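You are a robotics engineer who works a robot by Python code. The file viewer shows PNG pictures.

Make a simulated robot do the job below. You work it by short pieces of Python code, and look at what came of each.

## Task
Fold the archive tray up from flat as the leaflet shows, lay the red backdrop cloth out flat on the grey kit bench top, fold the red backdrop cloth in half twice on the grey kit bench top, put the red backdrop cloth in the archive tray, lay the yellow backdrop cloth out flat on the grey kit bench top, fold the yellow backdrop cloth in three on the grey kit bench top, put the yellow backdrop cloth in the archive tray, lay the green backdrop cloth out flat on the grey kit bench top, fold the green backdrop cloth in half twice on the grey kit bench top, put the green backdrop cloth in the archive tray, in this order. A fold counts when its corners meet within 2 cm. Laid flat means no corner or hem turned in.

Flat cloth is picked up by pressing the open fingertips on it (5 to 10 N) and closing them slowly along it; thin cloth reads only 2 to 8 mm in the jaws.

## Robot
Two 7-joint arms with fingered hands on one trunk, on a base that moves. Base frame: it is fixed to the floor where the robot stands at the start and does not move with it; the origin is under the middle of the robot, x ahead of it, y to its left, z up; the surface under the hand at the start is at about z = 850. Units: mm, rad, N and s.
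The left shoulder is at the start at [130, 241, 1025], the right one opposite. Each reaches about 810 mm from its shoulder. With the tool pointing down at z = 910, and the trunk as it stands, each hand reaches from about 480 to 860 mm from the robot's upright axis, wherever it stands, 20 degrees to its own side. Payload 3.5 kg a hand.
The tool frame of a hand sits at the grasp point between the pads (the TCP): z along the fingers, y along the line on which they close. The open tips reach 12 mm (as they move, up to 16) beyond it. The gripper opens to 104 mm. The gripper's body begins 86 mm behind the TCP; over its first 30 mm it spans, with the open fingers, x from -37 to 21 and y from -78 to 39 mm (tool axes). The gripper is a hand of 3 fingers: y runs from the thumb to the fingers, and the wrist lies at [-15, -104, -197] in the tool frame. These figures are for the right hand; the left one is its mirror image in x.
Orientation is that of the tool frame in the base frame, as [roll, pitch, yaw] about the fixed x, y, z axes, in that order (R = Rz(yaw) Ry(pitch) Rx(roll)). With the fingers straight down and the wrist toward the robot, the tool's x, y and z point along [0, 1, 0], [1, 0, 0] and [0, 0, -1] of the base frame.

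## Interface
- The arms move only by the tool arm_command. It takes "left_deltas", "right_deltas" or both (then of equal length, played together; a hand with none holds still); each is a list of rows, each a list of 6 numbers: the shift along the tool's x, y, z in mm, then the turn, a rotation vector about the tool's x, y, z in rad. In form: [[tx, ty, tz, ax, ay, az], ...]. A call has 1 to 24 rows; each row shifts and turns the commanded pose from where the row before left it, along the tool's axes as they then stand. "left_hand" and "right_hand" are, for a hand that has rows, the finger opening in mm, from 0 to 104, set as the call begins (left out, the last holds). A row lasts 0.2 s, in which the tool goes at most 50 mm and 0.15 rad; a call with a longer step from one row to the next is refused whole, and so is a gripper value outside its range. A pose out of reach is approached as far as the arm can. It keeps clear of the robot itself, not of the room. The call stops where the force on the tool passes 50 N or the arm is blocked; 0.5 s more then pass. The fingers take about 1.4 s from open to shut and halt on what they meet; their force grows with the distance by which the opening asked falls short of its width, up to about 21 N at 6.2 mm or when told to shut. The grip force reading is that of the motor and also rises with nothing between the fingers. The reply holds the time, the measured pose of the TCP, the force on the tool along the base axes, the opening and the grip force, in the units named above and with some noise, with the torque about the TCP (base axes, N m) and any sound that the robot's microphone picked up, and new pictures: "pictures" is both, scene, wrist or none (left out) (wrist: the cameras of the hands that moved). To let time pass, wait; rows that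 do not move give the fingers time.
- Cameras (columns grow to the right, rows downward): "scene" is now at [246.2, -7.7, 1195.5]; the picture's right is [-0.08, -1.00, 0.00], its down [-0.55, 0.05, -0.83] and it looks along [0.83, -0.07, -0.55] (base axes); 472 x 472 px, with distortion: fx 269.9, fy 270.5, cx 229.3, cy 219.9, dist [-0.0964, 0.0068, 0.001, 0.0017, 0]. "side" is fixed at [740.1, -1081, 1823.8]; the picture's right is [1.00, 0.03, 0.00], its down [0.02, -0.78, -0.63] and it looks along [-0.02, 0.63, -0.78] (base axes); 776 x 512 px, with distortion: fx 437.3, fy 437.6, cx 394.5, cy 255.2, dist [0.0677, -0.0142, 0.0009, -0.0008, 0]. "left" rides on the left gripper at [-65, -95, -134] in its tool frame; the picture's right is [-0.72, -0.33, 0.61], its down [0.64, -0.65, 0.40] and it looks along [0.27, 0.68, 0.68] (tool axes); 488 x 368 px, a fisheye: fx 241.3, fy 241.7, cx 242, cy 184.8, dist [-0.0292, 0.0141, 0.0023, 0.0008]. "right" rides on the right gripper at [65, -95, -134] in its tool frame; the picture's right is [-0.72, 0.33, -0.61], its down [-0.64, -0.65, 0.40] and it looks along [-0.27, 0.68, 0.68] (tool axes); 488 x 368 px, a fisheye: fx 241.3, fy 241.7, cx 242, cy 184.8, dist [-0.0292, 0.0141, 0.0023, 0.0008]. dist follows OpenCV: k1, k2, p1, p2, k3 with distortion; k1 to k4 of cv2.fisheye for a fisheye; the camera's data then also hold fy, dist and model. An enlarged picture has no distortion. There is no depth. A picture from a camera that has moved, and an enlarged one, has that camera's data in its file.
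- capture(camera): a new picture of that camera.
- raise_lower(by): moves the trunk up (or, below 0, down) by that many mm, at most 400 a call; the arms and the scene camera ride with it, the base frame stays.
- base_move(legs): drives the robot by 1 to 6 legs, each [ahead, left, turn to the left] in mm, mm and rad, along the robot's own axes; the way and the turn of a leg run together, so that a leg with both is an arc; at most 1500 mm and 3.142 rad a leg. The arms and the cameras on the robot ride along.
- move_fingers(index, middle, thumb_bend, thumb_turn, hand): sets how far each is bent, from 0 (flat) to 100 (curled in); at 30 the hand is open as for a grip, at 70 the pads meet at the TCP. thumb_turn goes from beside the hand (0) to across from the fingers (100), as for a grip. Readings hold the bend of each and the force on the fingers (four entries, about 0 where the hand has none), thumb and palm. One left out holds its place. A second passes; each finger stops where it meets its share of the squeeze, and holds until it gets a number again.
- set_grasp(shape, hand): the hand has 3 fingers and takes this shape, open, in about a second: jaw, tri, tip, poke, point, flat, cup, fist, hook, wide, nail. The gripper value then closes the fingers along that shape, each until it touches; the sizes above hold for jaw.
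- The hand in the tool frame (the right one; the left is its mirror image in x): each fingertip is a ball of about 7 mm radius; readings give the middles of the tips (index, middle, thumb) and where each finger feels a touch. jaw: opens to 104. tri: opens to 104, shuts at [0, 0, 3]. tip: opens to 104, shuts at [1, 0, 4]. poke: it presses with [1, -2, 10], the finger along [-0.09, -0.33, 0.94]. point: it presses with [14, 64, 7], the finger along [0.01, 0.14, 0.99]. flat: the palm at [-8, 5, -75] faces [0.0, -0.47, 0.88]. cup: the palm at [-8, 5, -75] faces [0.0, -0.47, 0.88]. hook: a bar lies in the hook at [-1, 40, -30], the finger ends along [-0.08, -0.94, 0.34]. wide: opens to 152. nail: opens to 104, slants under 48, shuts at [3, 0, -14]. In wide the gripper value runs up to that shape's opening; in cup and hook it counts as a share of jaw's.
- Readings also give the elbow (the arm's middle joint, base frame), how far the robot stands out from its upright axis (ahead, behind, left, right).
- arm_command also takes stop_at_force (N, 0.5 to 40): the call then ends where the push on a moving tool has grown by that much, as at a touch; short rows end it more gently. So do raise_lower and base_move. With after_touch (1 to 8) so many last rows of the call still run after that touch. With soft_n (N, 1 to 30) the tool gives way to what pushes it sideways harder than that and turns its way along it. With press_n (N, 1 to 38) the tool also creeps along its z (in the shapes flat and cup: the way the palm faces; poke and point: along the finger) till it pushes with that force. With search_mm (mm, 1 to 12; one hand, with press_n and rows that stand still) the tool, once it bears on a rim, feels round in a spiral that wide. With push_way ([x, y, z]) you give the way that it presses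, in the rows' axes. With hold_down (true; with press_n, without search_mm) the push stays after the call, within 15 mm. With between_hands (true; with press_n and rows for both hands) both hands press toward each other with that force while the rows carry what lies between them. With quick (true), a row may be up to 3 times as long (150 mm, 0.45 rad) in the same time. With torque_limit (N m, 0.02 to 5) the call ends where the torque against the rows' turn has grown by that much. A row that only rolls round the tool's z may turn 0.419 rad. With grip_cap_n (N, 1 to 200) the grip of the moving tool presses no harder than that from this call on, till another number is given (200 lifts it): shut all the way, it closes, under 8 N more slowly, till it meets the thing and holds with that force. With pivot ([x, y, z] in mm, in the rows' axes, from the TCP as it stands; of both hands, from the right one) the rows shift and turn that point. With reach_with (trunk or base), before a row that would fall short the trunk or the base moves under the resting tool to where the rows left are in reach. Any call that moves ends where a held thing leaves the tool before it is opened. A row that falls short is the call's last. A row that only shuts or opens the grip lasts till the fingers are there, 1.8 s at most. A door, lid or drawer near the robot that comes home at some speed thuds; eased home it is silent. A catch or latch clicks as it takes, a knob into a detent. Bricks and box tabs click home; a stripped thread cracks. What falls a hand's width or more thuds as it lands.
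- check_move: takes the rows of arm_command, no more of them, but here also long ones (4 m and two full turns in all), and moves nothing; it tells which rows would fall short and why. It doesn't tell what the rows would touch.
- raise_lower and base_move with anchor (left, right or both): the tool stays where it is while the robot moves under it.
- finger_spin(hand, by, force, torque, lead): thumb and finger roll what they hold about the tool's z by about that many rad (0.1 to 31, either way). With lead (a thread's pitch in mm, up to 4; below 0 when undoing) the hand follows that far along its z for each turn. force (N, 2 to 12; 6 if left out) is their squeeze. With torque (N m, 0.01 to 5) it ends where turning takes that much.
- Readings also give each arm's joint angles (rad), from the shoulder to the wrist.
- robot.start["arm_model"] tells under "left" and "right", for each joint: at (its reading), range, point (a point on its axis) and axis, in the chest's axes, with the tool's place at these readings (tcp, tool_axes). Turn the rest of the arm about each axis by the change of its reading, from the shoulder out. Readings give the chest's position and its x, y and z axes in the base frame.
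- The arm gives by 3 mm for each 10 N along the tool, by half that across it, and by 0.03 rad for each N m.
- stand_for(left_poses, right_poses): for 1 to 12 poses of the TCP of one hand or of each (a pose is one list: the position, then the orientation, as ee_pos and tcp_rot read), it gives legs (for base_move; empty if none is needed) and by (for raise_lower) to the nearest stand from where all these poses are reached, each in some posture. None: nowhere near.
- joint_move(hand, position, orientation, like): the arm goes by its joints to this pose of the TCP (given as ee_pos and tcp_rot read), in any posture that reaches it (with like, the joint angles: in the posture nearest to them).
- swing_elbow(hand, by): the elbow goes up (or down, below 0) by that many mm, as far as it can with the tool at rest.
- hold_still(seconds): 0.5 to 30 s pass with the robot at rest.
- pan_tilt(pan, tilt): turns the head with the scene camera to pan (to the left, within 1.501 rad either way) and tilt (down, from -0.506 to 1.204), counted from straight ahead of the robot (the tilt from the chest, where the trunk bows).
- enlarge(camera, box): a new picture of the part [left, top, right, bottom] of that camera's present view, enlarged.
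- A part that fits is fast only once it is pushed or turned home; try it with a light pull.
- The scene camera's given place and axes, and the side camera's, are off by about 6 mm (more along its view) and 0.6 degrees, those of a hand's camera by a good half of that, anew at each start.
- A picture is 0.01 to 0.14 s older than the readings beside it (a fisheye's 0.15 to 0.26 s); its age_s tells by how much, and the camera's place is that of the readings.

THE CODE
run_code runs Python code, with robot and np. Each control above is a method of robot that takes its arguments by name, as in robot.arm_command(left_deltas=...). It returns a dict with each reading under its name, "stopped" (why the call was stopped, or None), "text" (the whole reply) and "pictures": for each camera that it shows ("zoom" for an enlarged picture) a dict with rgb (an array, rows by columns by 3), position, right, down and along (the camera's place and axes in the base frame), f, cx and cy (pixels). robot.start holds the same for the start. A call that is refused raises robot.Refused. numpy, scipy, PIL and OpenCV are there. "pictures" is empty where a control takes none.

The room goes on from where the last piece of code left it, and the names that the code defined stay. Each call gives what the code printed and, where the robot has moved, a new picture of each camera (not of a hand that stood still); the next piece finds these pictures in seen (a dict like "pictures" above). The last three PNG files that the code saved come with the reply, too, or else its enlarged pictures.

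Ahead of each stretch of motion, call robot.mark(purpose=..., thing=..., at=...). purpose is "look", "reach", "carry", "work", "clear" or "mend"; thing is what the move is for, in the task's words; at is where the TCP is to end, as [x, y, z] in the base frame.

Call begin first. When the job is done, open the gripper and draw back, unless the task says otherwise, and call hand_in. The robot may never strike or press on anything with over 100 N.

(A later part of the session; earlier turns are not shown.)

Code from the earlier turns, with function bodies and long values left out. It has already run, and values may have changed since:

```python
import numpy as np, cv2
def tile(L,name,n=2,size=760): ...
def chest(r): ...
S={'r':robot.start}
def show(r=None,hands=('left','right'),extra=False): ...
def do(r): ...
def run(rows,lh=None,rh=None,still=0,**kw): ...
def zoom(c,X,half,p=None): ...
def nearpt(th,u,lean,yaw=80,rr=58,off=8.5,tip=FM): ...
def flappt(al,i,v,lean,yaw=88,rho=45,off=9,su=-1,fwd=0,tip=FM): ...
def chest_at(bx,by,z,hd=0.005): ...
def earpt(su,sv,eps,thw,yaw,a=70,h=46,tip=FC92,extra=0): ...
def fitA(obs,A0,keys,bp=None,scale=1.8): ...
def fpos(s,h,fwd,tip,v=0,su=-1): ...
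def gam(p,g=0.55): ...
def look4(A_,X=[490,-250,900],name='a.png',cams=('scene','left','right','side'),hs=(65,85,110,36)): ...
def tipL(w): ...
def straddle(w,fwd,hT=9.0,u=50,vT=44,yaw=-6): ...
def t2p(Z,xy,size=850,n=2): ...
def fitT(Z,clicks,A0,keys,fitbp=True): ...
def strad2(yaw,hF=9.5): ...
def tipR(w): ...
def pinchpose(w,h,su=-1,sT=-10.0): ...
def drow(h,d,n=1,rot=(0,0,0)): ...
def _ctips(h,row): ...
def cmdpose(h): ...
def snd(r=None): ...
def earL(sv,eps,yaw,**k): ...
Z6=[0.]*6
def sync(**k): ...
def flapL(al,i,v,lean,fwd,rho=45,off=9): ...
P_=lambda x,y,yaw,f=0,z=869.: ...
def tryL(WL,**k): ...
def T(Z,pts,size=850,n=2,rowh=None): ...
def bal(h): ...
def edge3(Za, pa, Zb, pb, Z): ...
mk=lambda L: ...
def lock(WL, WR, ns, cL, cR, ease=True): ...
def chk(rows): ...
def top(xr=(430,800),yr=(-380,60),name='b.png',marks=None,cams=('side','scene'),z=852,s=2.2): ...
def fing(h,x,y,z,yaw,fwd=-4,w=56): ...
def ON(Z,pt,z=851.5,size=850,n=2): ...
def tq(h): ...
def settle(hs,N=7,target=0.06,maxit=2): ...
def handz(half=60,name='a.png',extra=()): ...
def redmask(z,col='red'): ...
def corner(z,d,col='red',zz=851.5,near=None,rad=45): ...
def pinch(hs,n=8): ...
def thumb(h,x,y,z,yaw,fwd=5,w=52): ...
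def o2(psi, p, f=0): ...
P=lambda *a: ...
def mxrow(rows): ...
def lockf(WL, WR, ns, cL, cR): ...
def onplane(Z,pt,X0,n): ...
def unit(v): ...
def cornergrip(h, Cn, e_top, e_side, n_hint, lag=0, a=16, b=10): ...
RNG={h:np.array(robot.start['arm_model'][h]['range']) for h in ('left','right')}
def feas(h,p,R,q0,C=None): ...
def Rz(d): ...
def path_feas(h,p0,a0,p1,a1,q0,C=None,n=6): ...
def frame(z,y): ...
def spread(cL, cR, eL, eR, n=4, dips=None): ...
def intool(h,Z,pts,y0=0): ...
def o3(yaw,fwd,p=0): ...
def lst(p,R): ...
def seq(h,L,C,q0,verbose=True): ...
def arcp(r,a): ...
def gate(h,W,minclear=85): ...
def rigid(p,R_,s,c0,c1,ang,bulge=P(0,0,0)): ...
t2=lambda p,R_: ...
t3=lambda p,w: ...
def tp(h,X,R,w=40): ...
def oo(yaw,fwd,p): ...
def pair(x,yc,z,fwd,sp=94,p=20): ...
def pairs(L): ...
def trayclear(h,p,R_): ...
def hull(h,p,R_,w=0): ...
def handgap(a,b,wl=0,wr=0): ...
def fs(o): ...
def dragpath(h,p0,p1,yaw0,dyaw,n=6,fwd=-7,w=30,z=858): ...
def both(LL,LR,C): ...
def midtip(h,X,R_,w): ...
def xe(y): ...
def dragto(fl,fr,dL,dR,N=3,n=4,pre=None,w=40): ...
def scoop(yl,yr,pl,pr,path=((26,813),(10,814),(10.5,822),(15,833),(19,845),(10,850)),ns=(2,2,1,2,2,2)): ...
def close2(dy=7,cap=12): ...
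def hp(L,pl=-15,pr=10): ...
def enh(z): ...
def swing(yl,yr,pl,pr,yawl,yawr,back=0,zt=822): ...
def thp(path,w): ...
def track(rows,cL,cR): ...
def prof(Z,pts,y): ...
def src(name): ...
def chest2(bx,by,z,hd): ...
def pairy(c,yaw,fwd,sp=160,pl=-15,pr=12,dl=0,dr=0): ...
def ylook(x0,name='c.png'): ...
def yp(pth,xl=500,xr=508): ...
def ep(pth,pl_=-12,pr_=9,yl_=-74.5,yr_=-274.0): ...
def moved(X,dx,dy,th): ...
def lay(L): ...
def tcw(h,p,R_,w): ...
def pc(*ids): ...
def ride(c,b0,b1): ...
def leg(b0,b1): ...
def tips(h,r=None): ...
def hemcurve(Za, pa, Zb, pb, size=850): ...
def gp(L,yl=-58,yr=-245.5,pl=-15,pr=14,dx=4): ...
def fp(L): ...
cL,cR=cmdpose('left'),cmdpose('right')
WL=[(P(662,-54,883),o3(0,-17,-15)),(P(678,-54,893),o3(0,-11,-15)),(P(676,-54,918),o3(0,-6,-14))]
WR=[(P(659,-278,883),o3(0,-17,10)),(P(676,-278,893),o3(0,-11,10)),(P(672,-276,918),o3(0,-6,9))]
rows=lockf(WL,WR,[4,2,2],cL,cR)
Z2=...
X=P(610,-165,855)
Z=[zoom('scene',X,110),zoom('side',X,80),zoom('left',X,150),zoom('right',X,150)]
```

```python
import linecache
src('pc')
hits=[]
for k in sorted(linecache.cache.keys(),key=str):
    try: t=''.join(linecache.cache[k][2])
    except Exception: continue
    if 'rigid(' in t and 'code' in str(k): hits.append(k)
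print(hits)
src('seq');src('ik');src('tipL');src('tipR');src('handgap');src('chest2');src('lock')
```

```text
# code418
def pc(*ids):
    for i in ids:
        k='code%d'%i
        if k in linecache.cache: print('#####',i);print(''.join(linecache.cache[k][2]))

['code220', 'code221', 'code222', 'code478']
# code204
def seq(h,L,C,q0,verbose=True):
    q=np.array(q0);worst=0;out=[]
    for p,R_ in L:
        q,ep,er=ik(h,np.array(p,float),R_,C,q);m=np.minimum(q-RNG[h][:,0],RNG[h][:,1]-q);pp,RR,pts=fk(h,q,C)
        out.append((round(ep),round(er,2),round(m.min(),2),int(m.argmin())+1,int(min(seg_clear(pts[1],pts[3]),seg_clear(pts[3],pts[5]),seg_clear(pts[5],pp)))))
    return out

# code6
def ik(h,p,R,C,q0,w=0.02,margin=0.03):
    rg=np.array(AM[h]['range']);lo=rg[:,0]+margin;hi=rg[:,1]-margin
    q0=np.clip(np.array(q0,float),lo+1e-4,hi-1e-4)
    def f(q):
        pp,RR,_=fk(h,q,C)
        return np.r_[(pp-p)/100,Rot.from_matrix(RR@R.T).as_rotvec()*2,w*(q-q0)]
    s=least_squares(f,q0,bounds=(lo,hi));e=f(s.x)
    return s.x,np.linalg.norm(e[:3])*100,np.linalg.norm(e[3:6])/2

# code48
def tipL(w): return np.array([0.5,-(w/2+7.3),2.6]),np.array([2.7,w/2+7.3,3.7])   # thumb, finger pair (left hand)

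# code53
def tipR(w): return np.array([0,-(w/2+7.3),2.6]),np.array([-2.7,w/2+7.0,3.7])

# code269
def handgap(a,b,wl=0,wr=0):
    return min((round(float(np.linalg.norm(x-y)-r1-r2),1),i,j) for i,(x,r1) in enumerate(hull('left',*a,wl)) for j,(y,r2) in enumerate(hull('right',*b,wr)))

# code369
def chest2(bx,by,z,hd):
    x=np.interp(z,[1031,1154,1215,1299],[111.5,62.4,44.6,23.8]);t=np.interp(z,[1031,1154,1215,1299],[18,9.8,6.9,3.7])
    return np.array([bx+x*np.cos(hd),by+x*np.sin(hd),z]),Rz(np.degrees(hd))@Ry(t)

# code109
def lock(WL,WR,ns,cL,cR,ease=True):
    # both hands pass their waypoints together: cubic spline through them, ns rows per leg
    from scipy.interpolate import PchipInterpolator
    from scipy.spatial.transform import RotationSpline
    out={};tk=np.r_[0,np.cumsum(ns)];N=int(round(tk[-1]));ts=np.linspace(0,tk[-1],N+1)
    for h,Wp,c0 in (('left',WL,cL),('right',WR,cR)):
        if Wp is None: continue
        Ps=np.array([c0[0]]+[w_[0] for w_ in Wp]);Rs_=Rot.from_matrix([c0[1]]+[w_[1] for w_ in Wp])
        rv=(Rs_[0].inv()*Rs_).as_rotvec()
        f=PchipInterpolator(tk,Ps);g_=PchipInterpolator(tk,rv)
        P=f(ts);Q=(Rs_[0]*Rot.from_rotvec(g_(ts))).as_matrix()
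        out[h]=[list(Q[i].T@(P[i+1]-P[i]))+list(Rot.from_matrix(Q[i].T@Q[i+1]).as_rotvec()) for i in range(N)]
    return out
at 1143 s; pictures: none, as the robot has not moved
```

```python
show(S['r'],extra=True)
C=chest(S['r'])
print(RNG['right'],RNG['left'])
for h,p in (('right',P(600,-160,863)),('left',P(600,-130,863))):
    q0=S['r'][h+'_joint angles']
    for sgn in (1,-1):
        ys=[sgn*a for a in range(0,181,20)]
        o=seq(h,[(p,o3(a,0,0)) for a in ys],C,q0)
        print(h,[(a,)+tuple(float(v) for v in x) for a,x in zip(ys,o)])
```

```text
t 1143.1 stopped: None base [30.6, -109.5, 0.001]
  left [676.4 -54.4 918.1] z [-0.1 -0.2 -1. ] y [ 1.   0.  -0.1] F [0.3, -0.5, 0.6] w 48.3 g 0.1 ff [0.0, 0.1, 0.1, 0.0, 0.0, 0.0]
    q [1.276, 0.227, -1.248, 1.0, 0.89, -1.005, 0.885] elbow [365.5, 170.1, 1135.1] tips [[707.5, -61.5, 912.2], [707.0, -44.3, 907.5], [644.5, -55.7, 918.7]]
  right [ 670.6 -275.8  918. ] z [-0.1  0.2 -1. ] y [ 1.  -0.  -0.1] F [-0.7, 0.6, 0.1] w 47.9 g 0.1 ff [0.0, 0.0, 0.0, 0.1, 0.0, 0.0]
    q [1.122, 0.396, -0.937, 1.138, 0.775, -1.15, 0.63] elbow [338.6, -445.0, 1105.4] tips [[701.0, -269.2, 912.3], [700.6, -286.2, 908.9], [638.0, -276.1, 919.3]]
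   left_mean force : [-0.2, 0.13, -0.18]
   right_mean force : [-0.23, -0.07, 0.11]
   left joints allow a turn about the tool's z of : [0.873, -0.698]
   right joints allow a turn about the tool's z of : [1.047, -0.873]
   stops so far : 2, the hardest at 67 N
[[-1.2  3. ]
 [-0.4  2.6]
 [-2.6  2.6]
 [ 0.   2.5]
 [-2.9  2.9]
 [-2.   2. ]
 [-3.   3. ]] [[-1.2  3. ]
 [-0.4  2.6]
 [-2.6  2.6]
 [ 0.   2.5]
 [-2.9  2.9]
 [-2.   2. ]
 [-3.   3. ]]
right [(0, 0.0, 0.0, 0.63, 2.0, 227.0), (20, 0.0, 0.0, 0.71, 2.0, 210.0), (40, 0.0, 0.0, 0.75, 2.0, 193.0), (60, 0.0, 0.0, 0.71, 2.0, 180.0), (80, 0.0, 0.0, 0.6, 2.0, 178.0), (100, 1.0, 0.01, 0.19, 4.0, 203.0), (120, 16.0, 0.09, 0.16, 4.0, 215.0), (140, 29.0, 0.16, 0.16, 4.0, 232.0), (160, 38.0, 0.21, 0.16, 4.0, 254.0), (180, 43.0, 0.24, 0.16, 4.0, 280.0)]
right [(0, 0.0, 0.0, 0.63, 2.0, 227.0), (-20, 0.0, 0.0, 0.51, 2.0, 245.0), (-40, 0.0, 0.0, 0.35, 6.0, 270.0), (-60, 0.0, 0.0, 0.2, 2.0, 307.0), (-80, 5.0, 0.03, 0.03, 2.0, 333.0), (-100, 19.0, 0.11, 0.03, 2.0, 322.0), (-120, 31.0, 0.17, 0.04, 2.0, 315.0), (-140, 39.0, 0.22, 0.05, 7.0, 311.0), (-160, 44.0, 0.27, 0.03, 7.0, 289.0), (-180, 48.0, 0.36, 0.03, 2.0, 245.0)]
left [(0, 0.0, 0.0, 0.47, 2.0, 353.0), (20, 0.0, 0.0, 0.34, 2.0, 329.0), (40, 0.0, 0.0, 0.16, 2.0, 295.0), (60, 8.0, 0.05, 0.03, 2.0, 280.0), (80, 24.0, 0.13, 0.03, 2.0, 284.0), (100, 36.0, 0.2, 0.03, 2.0, 294.0), (120, 46.0, 0.26, 0.03, 2.0, 308.0), (140, 53.0, 0.3, 0.03, 2.0, 335.0), (160, 60.0, 0.39, 0.03, 7.0, 390.0), (180, 62.0, 0.48, 0.03, 2.0, 405.0)]
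left [(0, 0.0, 0.0, 0.47, 2.0, 353.0), (-20, 0.0, 0.0, 0.56, 2.0, 364.0), (-40, 0.0, 0.0, 0.6, 2.0, 365.0), (-60, 0.0, 0.0, 0.57, 2.0, 365.0), (-80, 0.0, 0.0, 0.43, 2.0, 365.0), (-100, 8.0, 0.04, 0.17, 4.0, 364.0), (-120, 23.0, 0.13, 0.16, 4.0, 364.0), (-140, 37.0, 0.2, 0.16, 4.0, 366.0), (-160, 47.0, 0.26, 0.14, 2.0, 369.0), (-180, 54.0, 0.3, 0.09, 2.0, 372.0)]
at 1143 s; pictures: none, as the robot has not moved
```

```python
cL,cR=cmdpose('left'),cmdpose('right')
c0=P(622,-164,0);c1=P(544,-118,0);ang=-90.5
pR0=P(622,-164,867);RR0=o3(75,-0.6,0)
WR=[(P(652,-235,915),o3(28,-4,6)),(P(626,-172,888),o3(68,-1,1)),(pR0,RR0)]
WL=[(P(590,-48,925),o3(0,8,-16)),(P(455,-58,915),o3(0,36,-21)),tp('left',[368,-74,866],o3(0,52,-25))]
print(WL[-1][0])
def spin(p,R_,s,c0,c1,ang,pw=1.6):
    Q=Rz(ang*s);return c0+(c1-c0)*s**pw+Q@(p-c0),Q@R_
ss=np.linspace(0,1,7)[1:]
RR_=[spin(pR0,RR0,s,c0,c1,ang) for s in ss]
okR=gate('right',WR+RR_);okL=gate('left',WL)
print([handgap(a,b,40,96) for a,b in zip(WL,WR)],[handgap(WL[-1],b,40,96) for b in RR_])
rows=lockf(WL,WR,[5,6,4],cL,cR)
rows2=lockf(None,RR_,[4]*6,None,(pR0,RR0))
ok=chk({'left':rows['left']+[Z6]*len(rows2['right']),'right':rows['right']+rows2['right']})
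if ok and okR:
    robot.mark(purpose='reach',thing='green backdrop cloth',at=[622,-164,865])
    run(rows,lh=40,rh=94)
    do(robot.arm_command(right_deltas=[Z6]*4,press_n=7,hold_down=True));show(S['r'],extra=True)
    X=P(610,-165,855)
    Z=[zoom('scene',X,110),zoom('side',X,80),zoom('left',X,110),zoom('right',X,150)]
    tile([gam(z,0.7) for z in Z],'a.png',2,850)
```

```text
[382.8 -73.4 889.1]
right [(0.0, 0.0, 0.77, 2.0, 151.0), (0.0, 0.0, 0.59, 2.0, 176.0), (0.0, 0.0, 0.53, 2.0, 182.0), (0.0, 0.0, 0.61, 2.0, 185.0), (0.0, 0.0, 0.64, 2.0, 199.0), (0.0, 0.0, 0.62, 2.0, 219.0), (0.0, 0.0, 0.56, 2.0, 241.0), (0.0, 0.0, 0.47, 2.0, 261.0), (0.0, 0.0, 0.37, 2.0, 282.0)]
left [(0.0, 0.0, 0.78, 4.0, 434.0), (0.0, 0.0, 0.34, 4.0, 418.0), (0.0, 0.0, 0.5, 4.0, 409.0)]
[(132.9, 15, 15), (153.0, 1, 9), (197.6, 1, 15)] [(166.6, 1, 15), (134.9, 1, 15), (107.8, 1, 15), (85.8, 7, 15), (73.2, 7, 15), (68.7, 2, 4)]
39 rows [(np.float64(24.0), np.float64(0.09)), (np.float64(14.8), np.float64(0.141))] every row is in reach
left fingertips at the last pose, as now bent (base frame): [[403.0, -81.0, 912.0], [409.0, -65.0, 908.0], [366.0, -75.0, 862.0]]
right fingertips at the last pose, as now bent (base frame): [[575.0, -121.0, 863.0], [571.0, -137.0, 863.0], [513.0, -110.0, 865.0]]
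t 1147.9 stopped: None base [30.6, -109.5, 0.001]
  left [383.6 -71.9 888.7] z [ 0.7 -0.4 -0.6] y [ 0.6 -0.   0.8] F [0.5, 0.6, -0.1] w 40.8 g 0.0 ff [0.0, 0.1, 0.0, 0.0, 0.0, 0.0]
    q [0.386, 0.649, -1.562, 2.004, -1.395, -1.171, 2.07] elbow [157.1, 290.3, 993.8] tips [[401.1, -79.1, 909.2], [407.1, -63.2, 904.5], [368.2, -73.3, 864.9]]
  right [ 622.6 -164.6  861.8] z [ 0. -0. -1.] y [ 0.2  1.  -0. ] F [-1.0, -1.2, 7.5] w 93.8 g 0.0 ff [0.0, 0.0, 0.1, 0.0, 0.1, 0.0]
    q [1.136, 0.127, -0.934, 0.707, 1.37, -1.101, -1.033] elbow [352.3, -365.5, 1101.6] tips [[629.4, -110.6, 857.9], [647.0, -115.1, 857.7], [609.0, -218.0, 859.3]]
   left_mean force : [0.0, 0.31, -0.14]
   right_mean force : [-0.86, -0.37, 3.6]
   right_still pressing with : 7
   right joints allow a turn about the tool's z of : [2.269, -0.175]
   stops so far : 2, the hardest at 67 N
at 1148 s; pictures: scene, right, left, side, a.png
```

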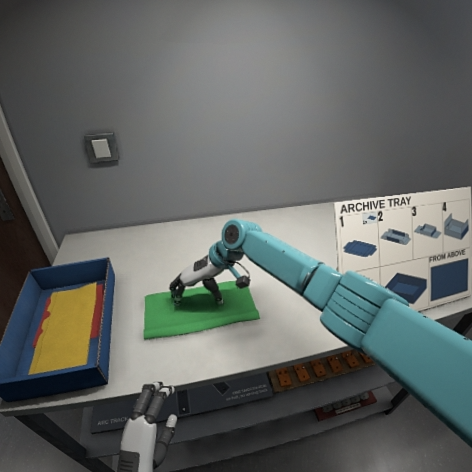

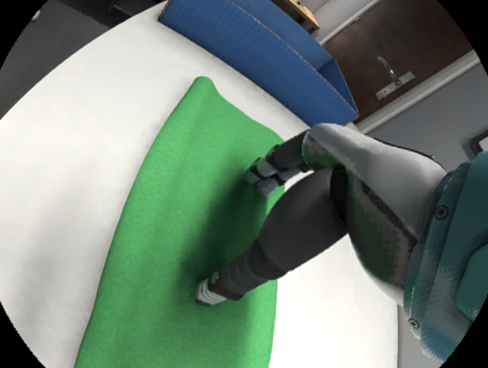

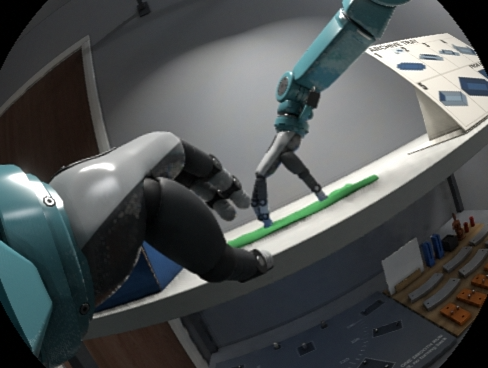

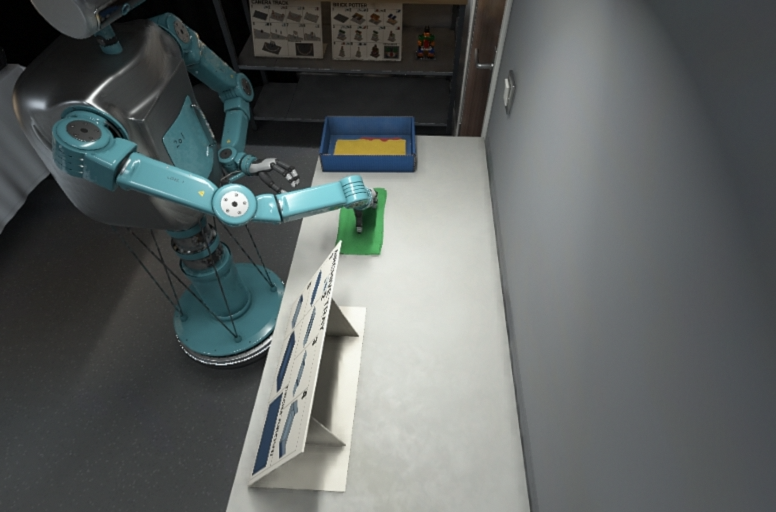

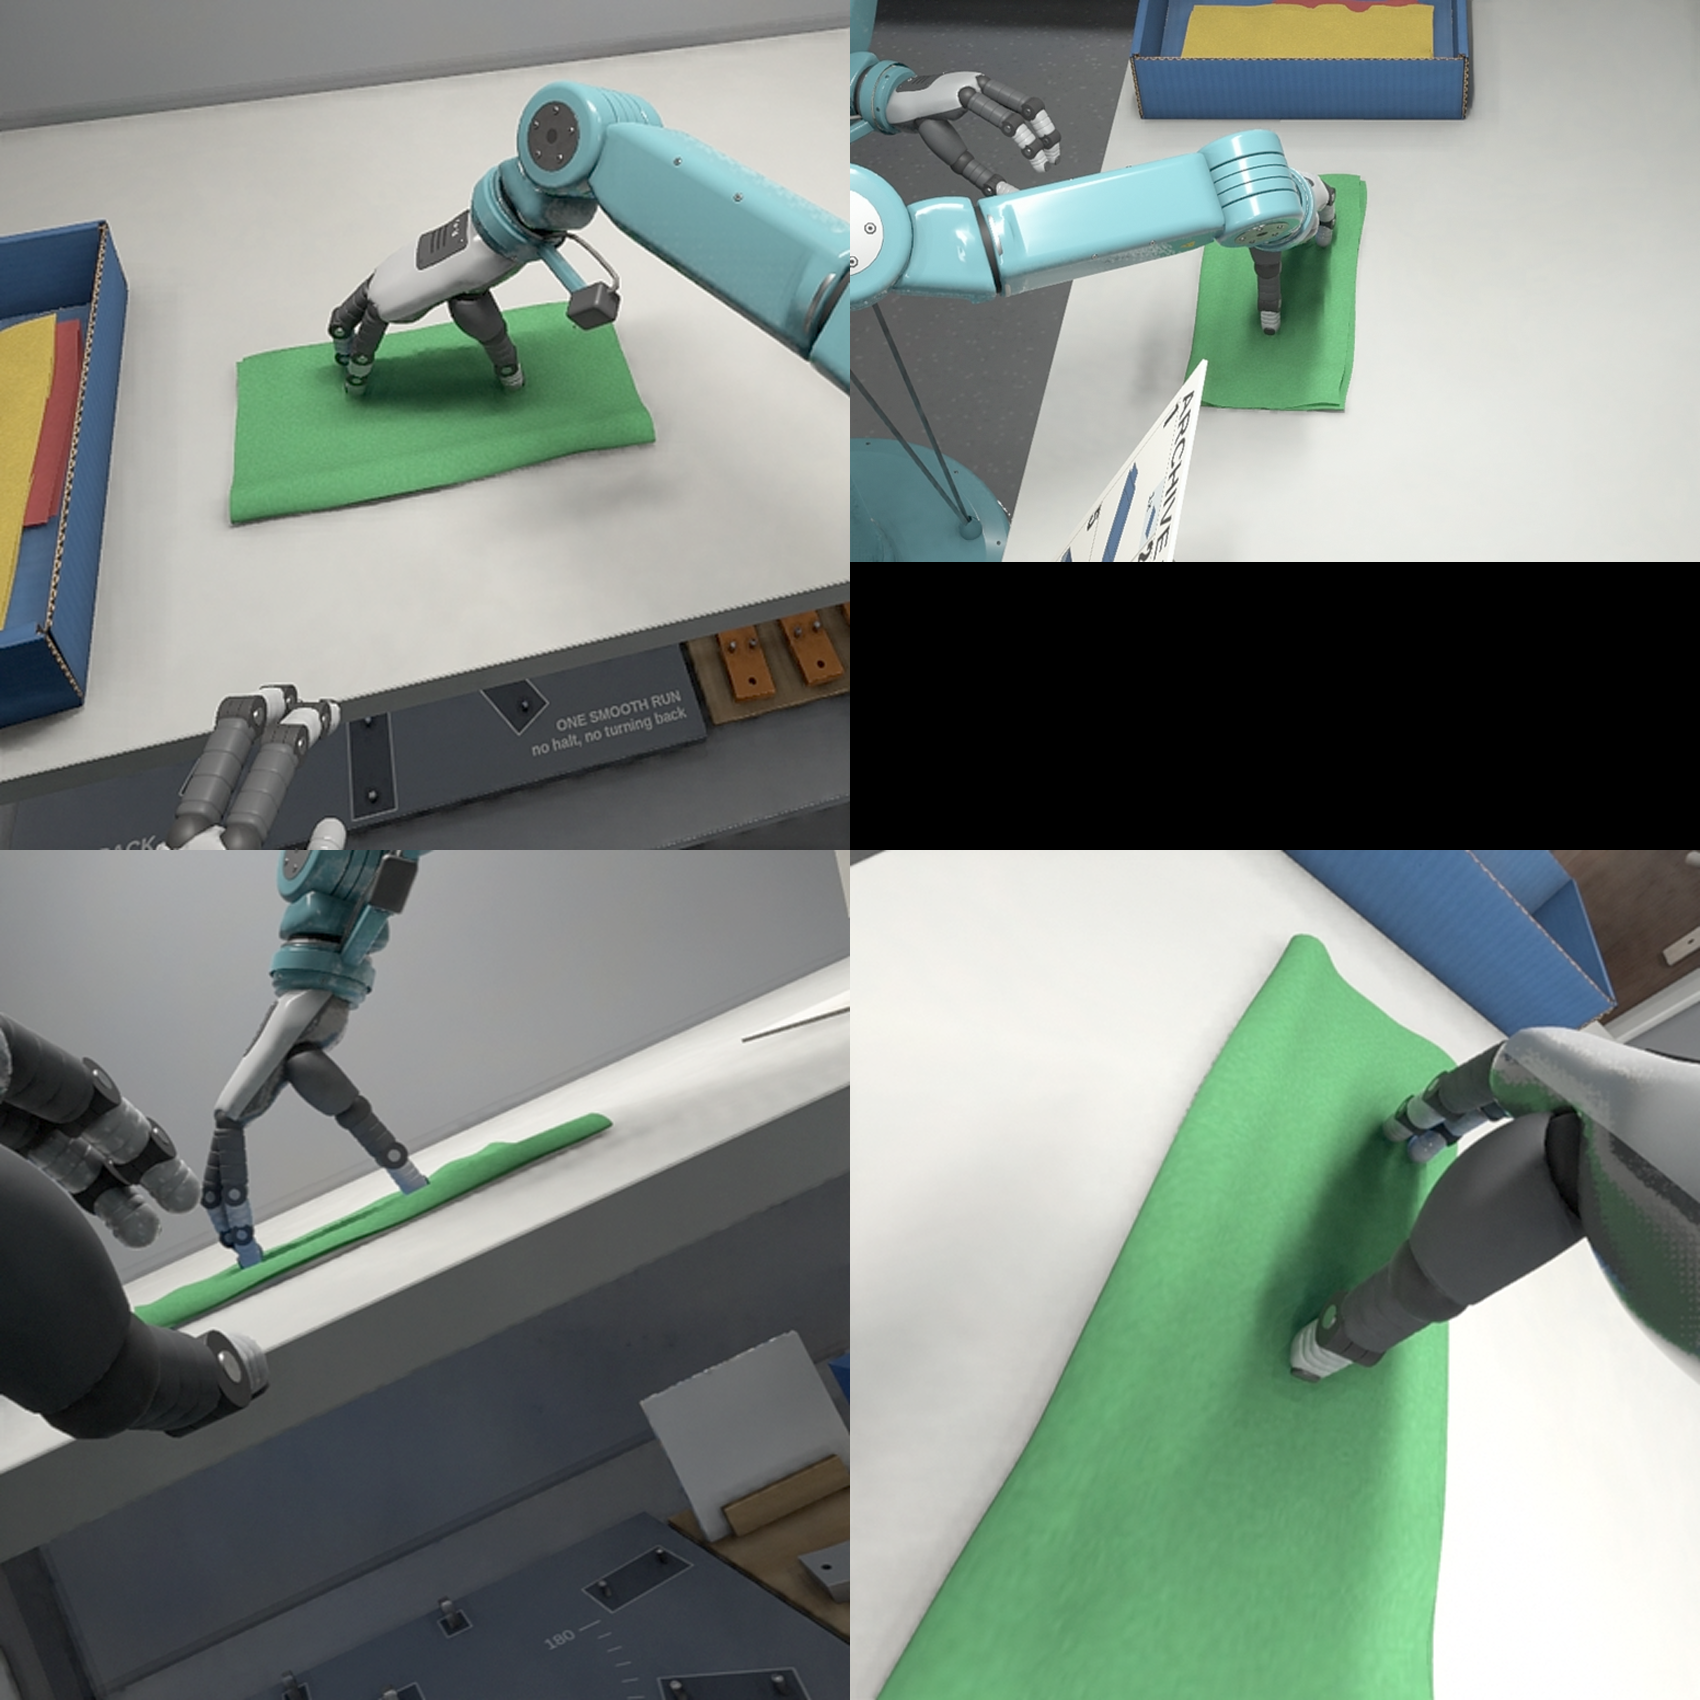

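```python
print(S['r']['text'])
Z=[zoom('scene',P(609,-218,855),20),zoom('side',P(609,-218,855),14),zoom('right',P(609,-218,855),40),zoom('right',P(638,-113,855),40)]
tile([gam(z,0.7) for z in Z],'a.png',2,850)
```

```text
t: 1147.9
left_ee_pos: [383.6, -71.9, 888.7]
left_tcp_rot: [2.183, 0.263, 1.213]
left_contact_force: [0.5, 0.6, -0.1]
left_mean force: [0.0, 0.31, -0.14]
left_wrist_torque: [0.04, 0.01, -0.02]
left_width: 40.8
left_grasp_force: 0.0
left_shape: jaw
left_bend: [54.0, 55.0, 54.0, 100.0]
left_finger forces: [0.0, 0.1, 0.0, 0.0, 0.0, 0.0]
left_fingertips: [[-5.9, 27.0, 4.2], [11.7, 26.9, 4.3], [-0.3, -28.3, 2.8]]
left_joint angles: [0.386, 0.649, -1.562, 2.004, -1.395, -1.171, 2.07]
left_elbow: [157.1, 290.3, 993.8]
right_ee_pos: [622.6, -164.6, 861.8]
right_tcp_rot: [-3.141, 0.001, 2.884]
right_contact_force: [-1.0, -1.2, 7.5]
right_mean force: [-0.86, -0.37, 3.6]
right_still pressing with: 7
right_wrist_torque: [0.38, -0.14, 0.07]
right_width: 93.8
right_grasp_force: 0.0
right_shape: jaw
right_bend: [34.0, 34.0, 34.0, 98.0]
right_finger forces: [0.0, 0.0, 0.1, 0.0, 0.1, 0.0]
right_fingertips: [[7.2, 53.9, 3.9], [-11.0, 54.1, 4.1], [-0.4, -55.1, 2.5]]
right_joint angles: [1.136, 0.127, -0.934, 0.707, 1.37, -1.101, -1.033]
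right_elbow: [352.3, -365.5, 1101.6]
right joints allow a turn about the tool's z of: [2.269, -0.175]
trunk travel left (down, up): [-338.0, 416.0]
robot x, y, heading: [30.6, -109.5, 0.001]
stands out: [637.0, 240.0, 459.0, 333.0]
chest position: [63.8, -109.4, 1243.5]
chest axes: [[0.9951, -0.0013, -0.0988], [0.0013, 1.0, 0.0001], [0.0988, -0.0002, 0.9951]]
head pan, tilt: [-0.248, 0.6]
stops so far: 2, the hardest at 67 N
at 1148 s; pictures: a.png
```

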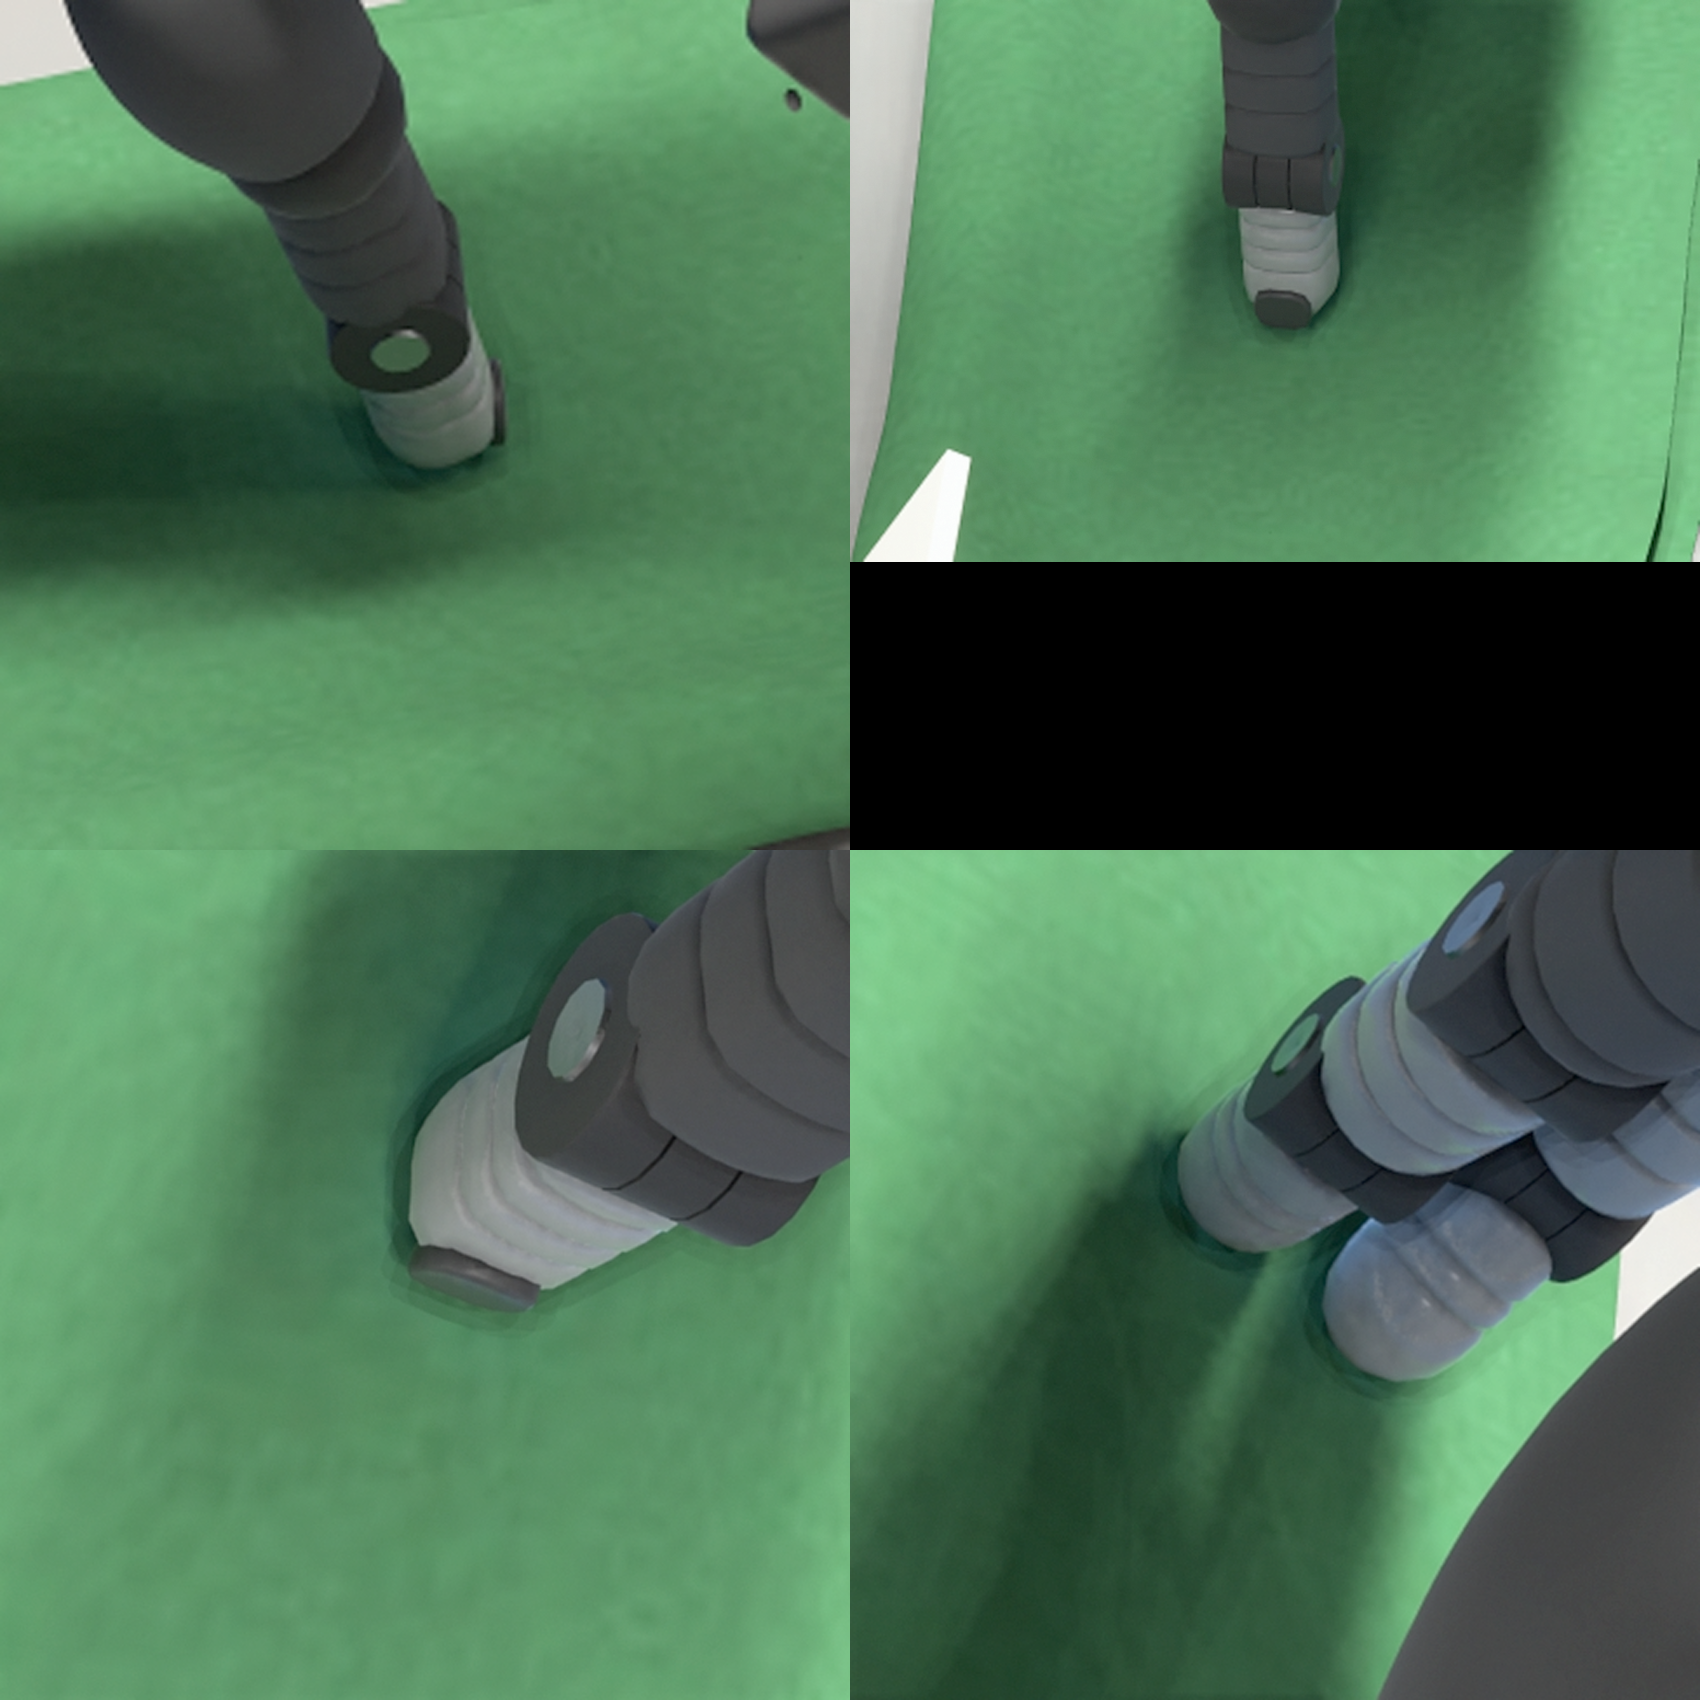

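```python
RR1=o3(75,1.1,0)
RR_=[spin(pR0,RR1,s,c0,c1,ang) for s in ss]
r0=lockf(None,[(pR0,RR1)],[2],None,(pR0,RR0))['right']
rows2=lockf(None,RR_,[4]*6,None,(pR0,RR1))['right'];print(len(rows2))
robot.mark(purpose='work',thing='green backdrop cloth',at=[544,-118,862])
do(robot.arm_command(right_deltas=r0+[Z6],press_n=8,hold_down=True));print(S['r']['right_wrist_torque'],S['r']['right_contact_force'])
tq=np.hypot(*S['r']['right_wrist_torque'][:2])
if tq<0.25:
    do(robot.arm_command(right_deltas=rows2[:12],press_n=8,hold_down=True));show(S['r'],extra=True);print(S['r']['right_wrist_torque'])
X=P(590,-150,855)
Z=[zoom('scene',X,110),zoom('side',X,80),zoom('left',X,110),zoom('right',X,150)]
tile([gam(z,0.7) for z in Z],'a.png',2,850)
```

```text
24
[-0.21, 0.05, -0.02] [-0.6, 0.3, 9.7]
t 1151.6 stopped: None base [30.6, -109.5, 0.001]
  left [384.  -71.8 888.7] z [ 0.7 -0.4 -0.6] y [ 0.6 -0.   0.8] F [0.1, 0.0, -0.3] w 40.8 g 0.0 ff [0.0, 0.0, 0.1, 0.1, 0.0, 0.0]
    q [0.386, 0.649, -1.562, 2.005, -1.395, -1.171, 2.068] elbow [157.1, 290.3, 993.8] tips [[401.6, -78.9, 909.2], [407.5, -63.0, 904.5], [368.5, -73.2, 864.9]]
  right [ 598.3 -147.8  861.7] z [ 0.  0. -1.] y [0.9 0.5 0. ] F [3.6, -0.5, 9.2] w 94.9 g 0.0 ff [0.1, 0.1, 0.1, 0.1, 0.0, 0.0]
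    q [0.901, 0.267, -0.972, 1.374, 0.565, -1.058, 0.34] elbow [309.0, -404.9, 1046.2] tips [[641.8, -115.1, 858.7], [649.5, -129.8, 858.6], [551.3, -174.8, 858.2]]
   right_still pressing with : 8
   right joints allow a turn about the tool's z of : [1.745, -1.047]
   stops so far : 2, the hardest at 67 N
[-0.21, 0.28, 0.08]
at 1152 s; pictures: scene, right, side, a.png
```

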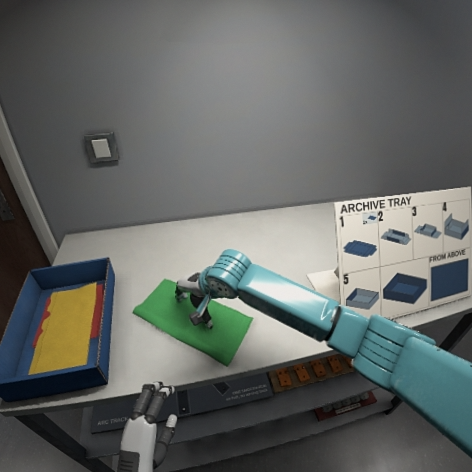

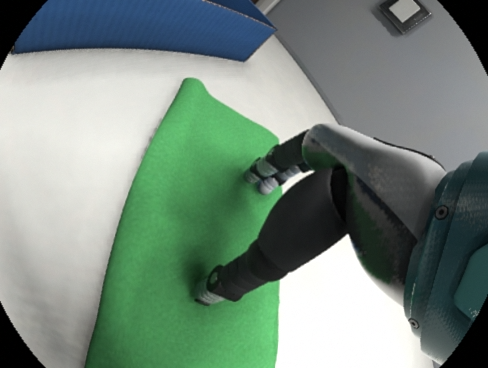

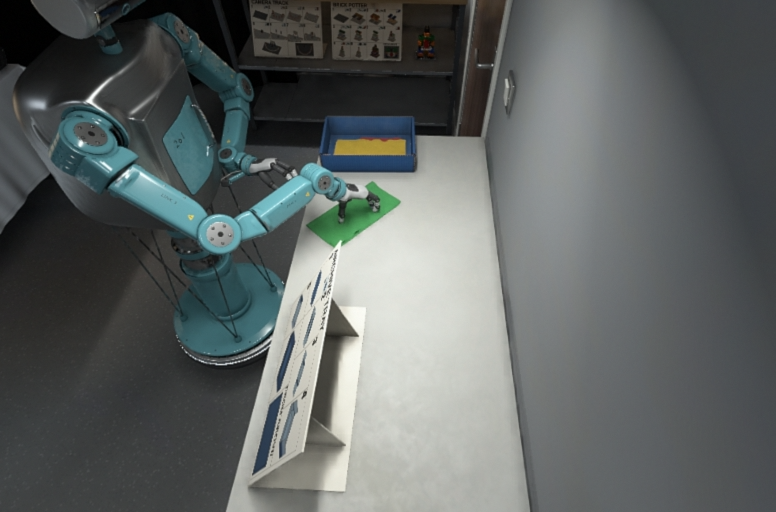

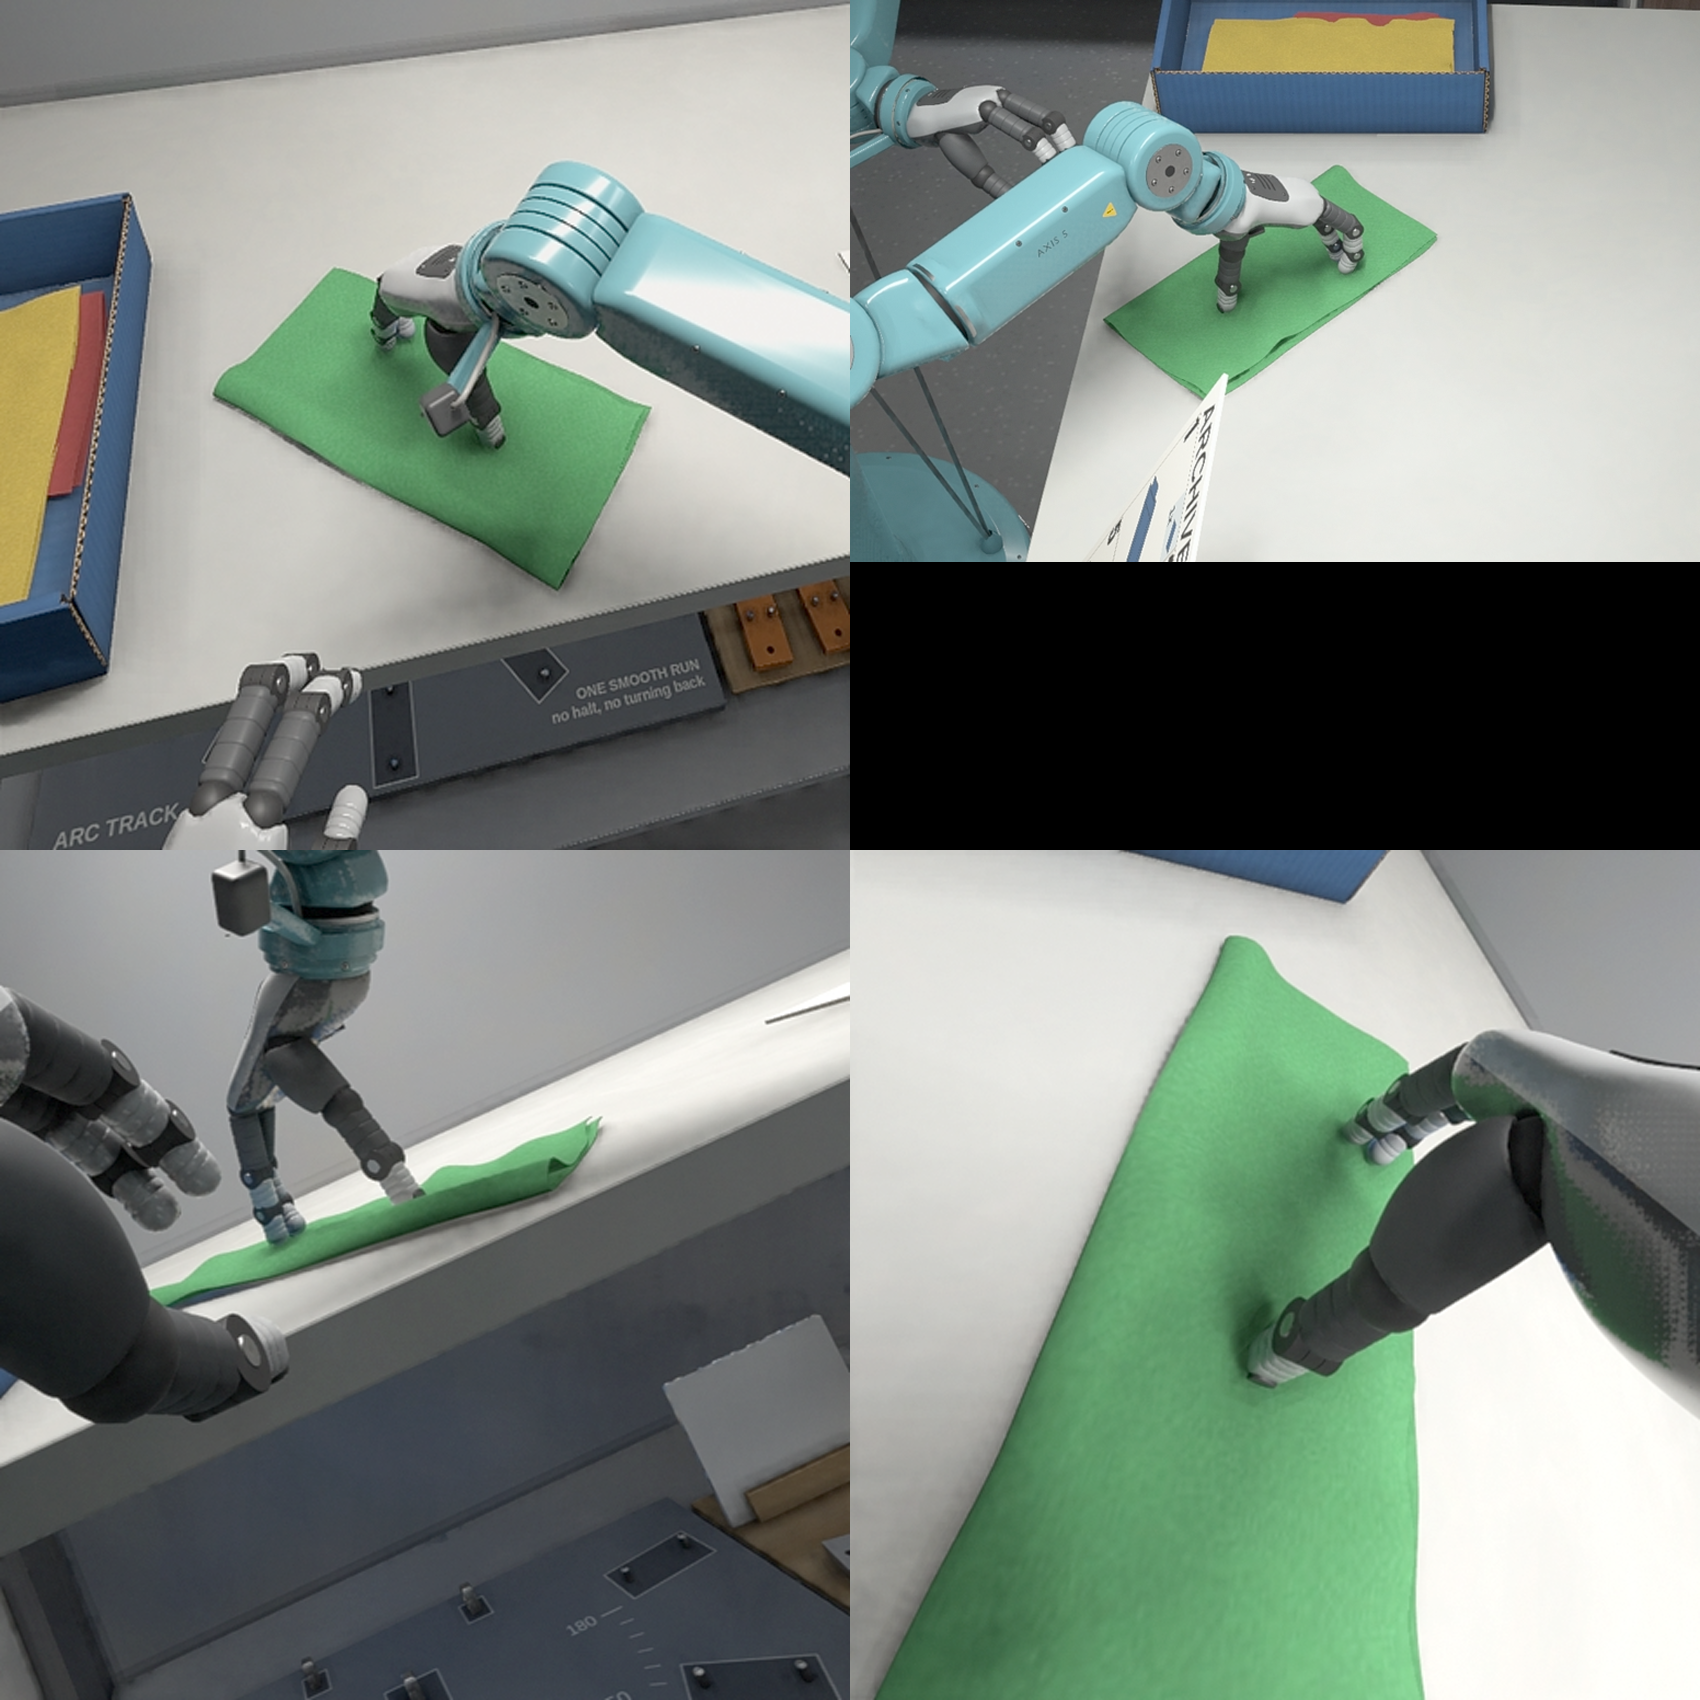

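```python
for nm,pt,z in (('spine far',(214,396),853),('spine near',(558,589),852),('hem far',(334,268),853),('hem near',(651,408),852)):
    print(nm);ON(Z,pt,z)
for nm,pt,z in (('spine far',(1337,167),866),('spine near',(1112,333),852),('hem far',(1436,240),852)):
    print(nm);ON(Z,pt,z)
print(cmdpose('right')[0])
ZZ=top((400,800),(-350,50),s=2)
```

```text
spine far
[630.4   1.5 853. ]
spine near
[ 449.  -195.6  852. ]
hem far
[729.3 -83.9 853. ]
hem near
[ 549.5 -285.1  852. ]
spine far
[637.2 -12.9 866. ]
spine near
[ 457.5 -209.5  852. ]
hem far
[729.6 -91.1 852. ]
[ 596.4 -149.4  856.8]
at 1152 s; pictures: scene, side, b.png
```

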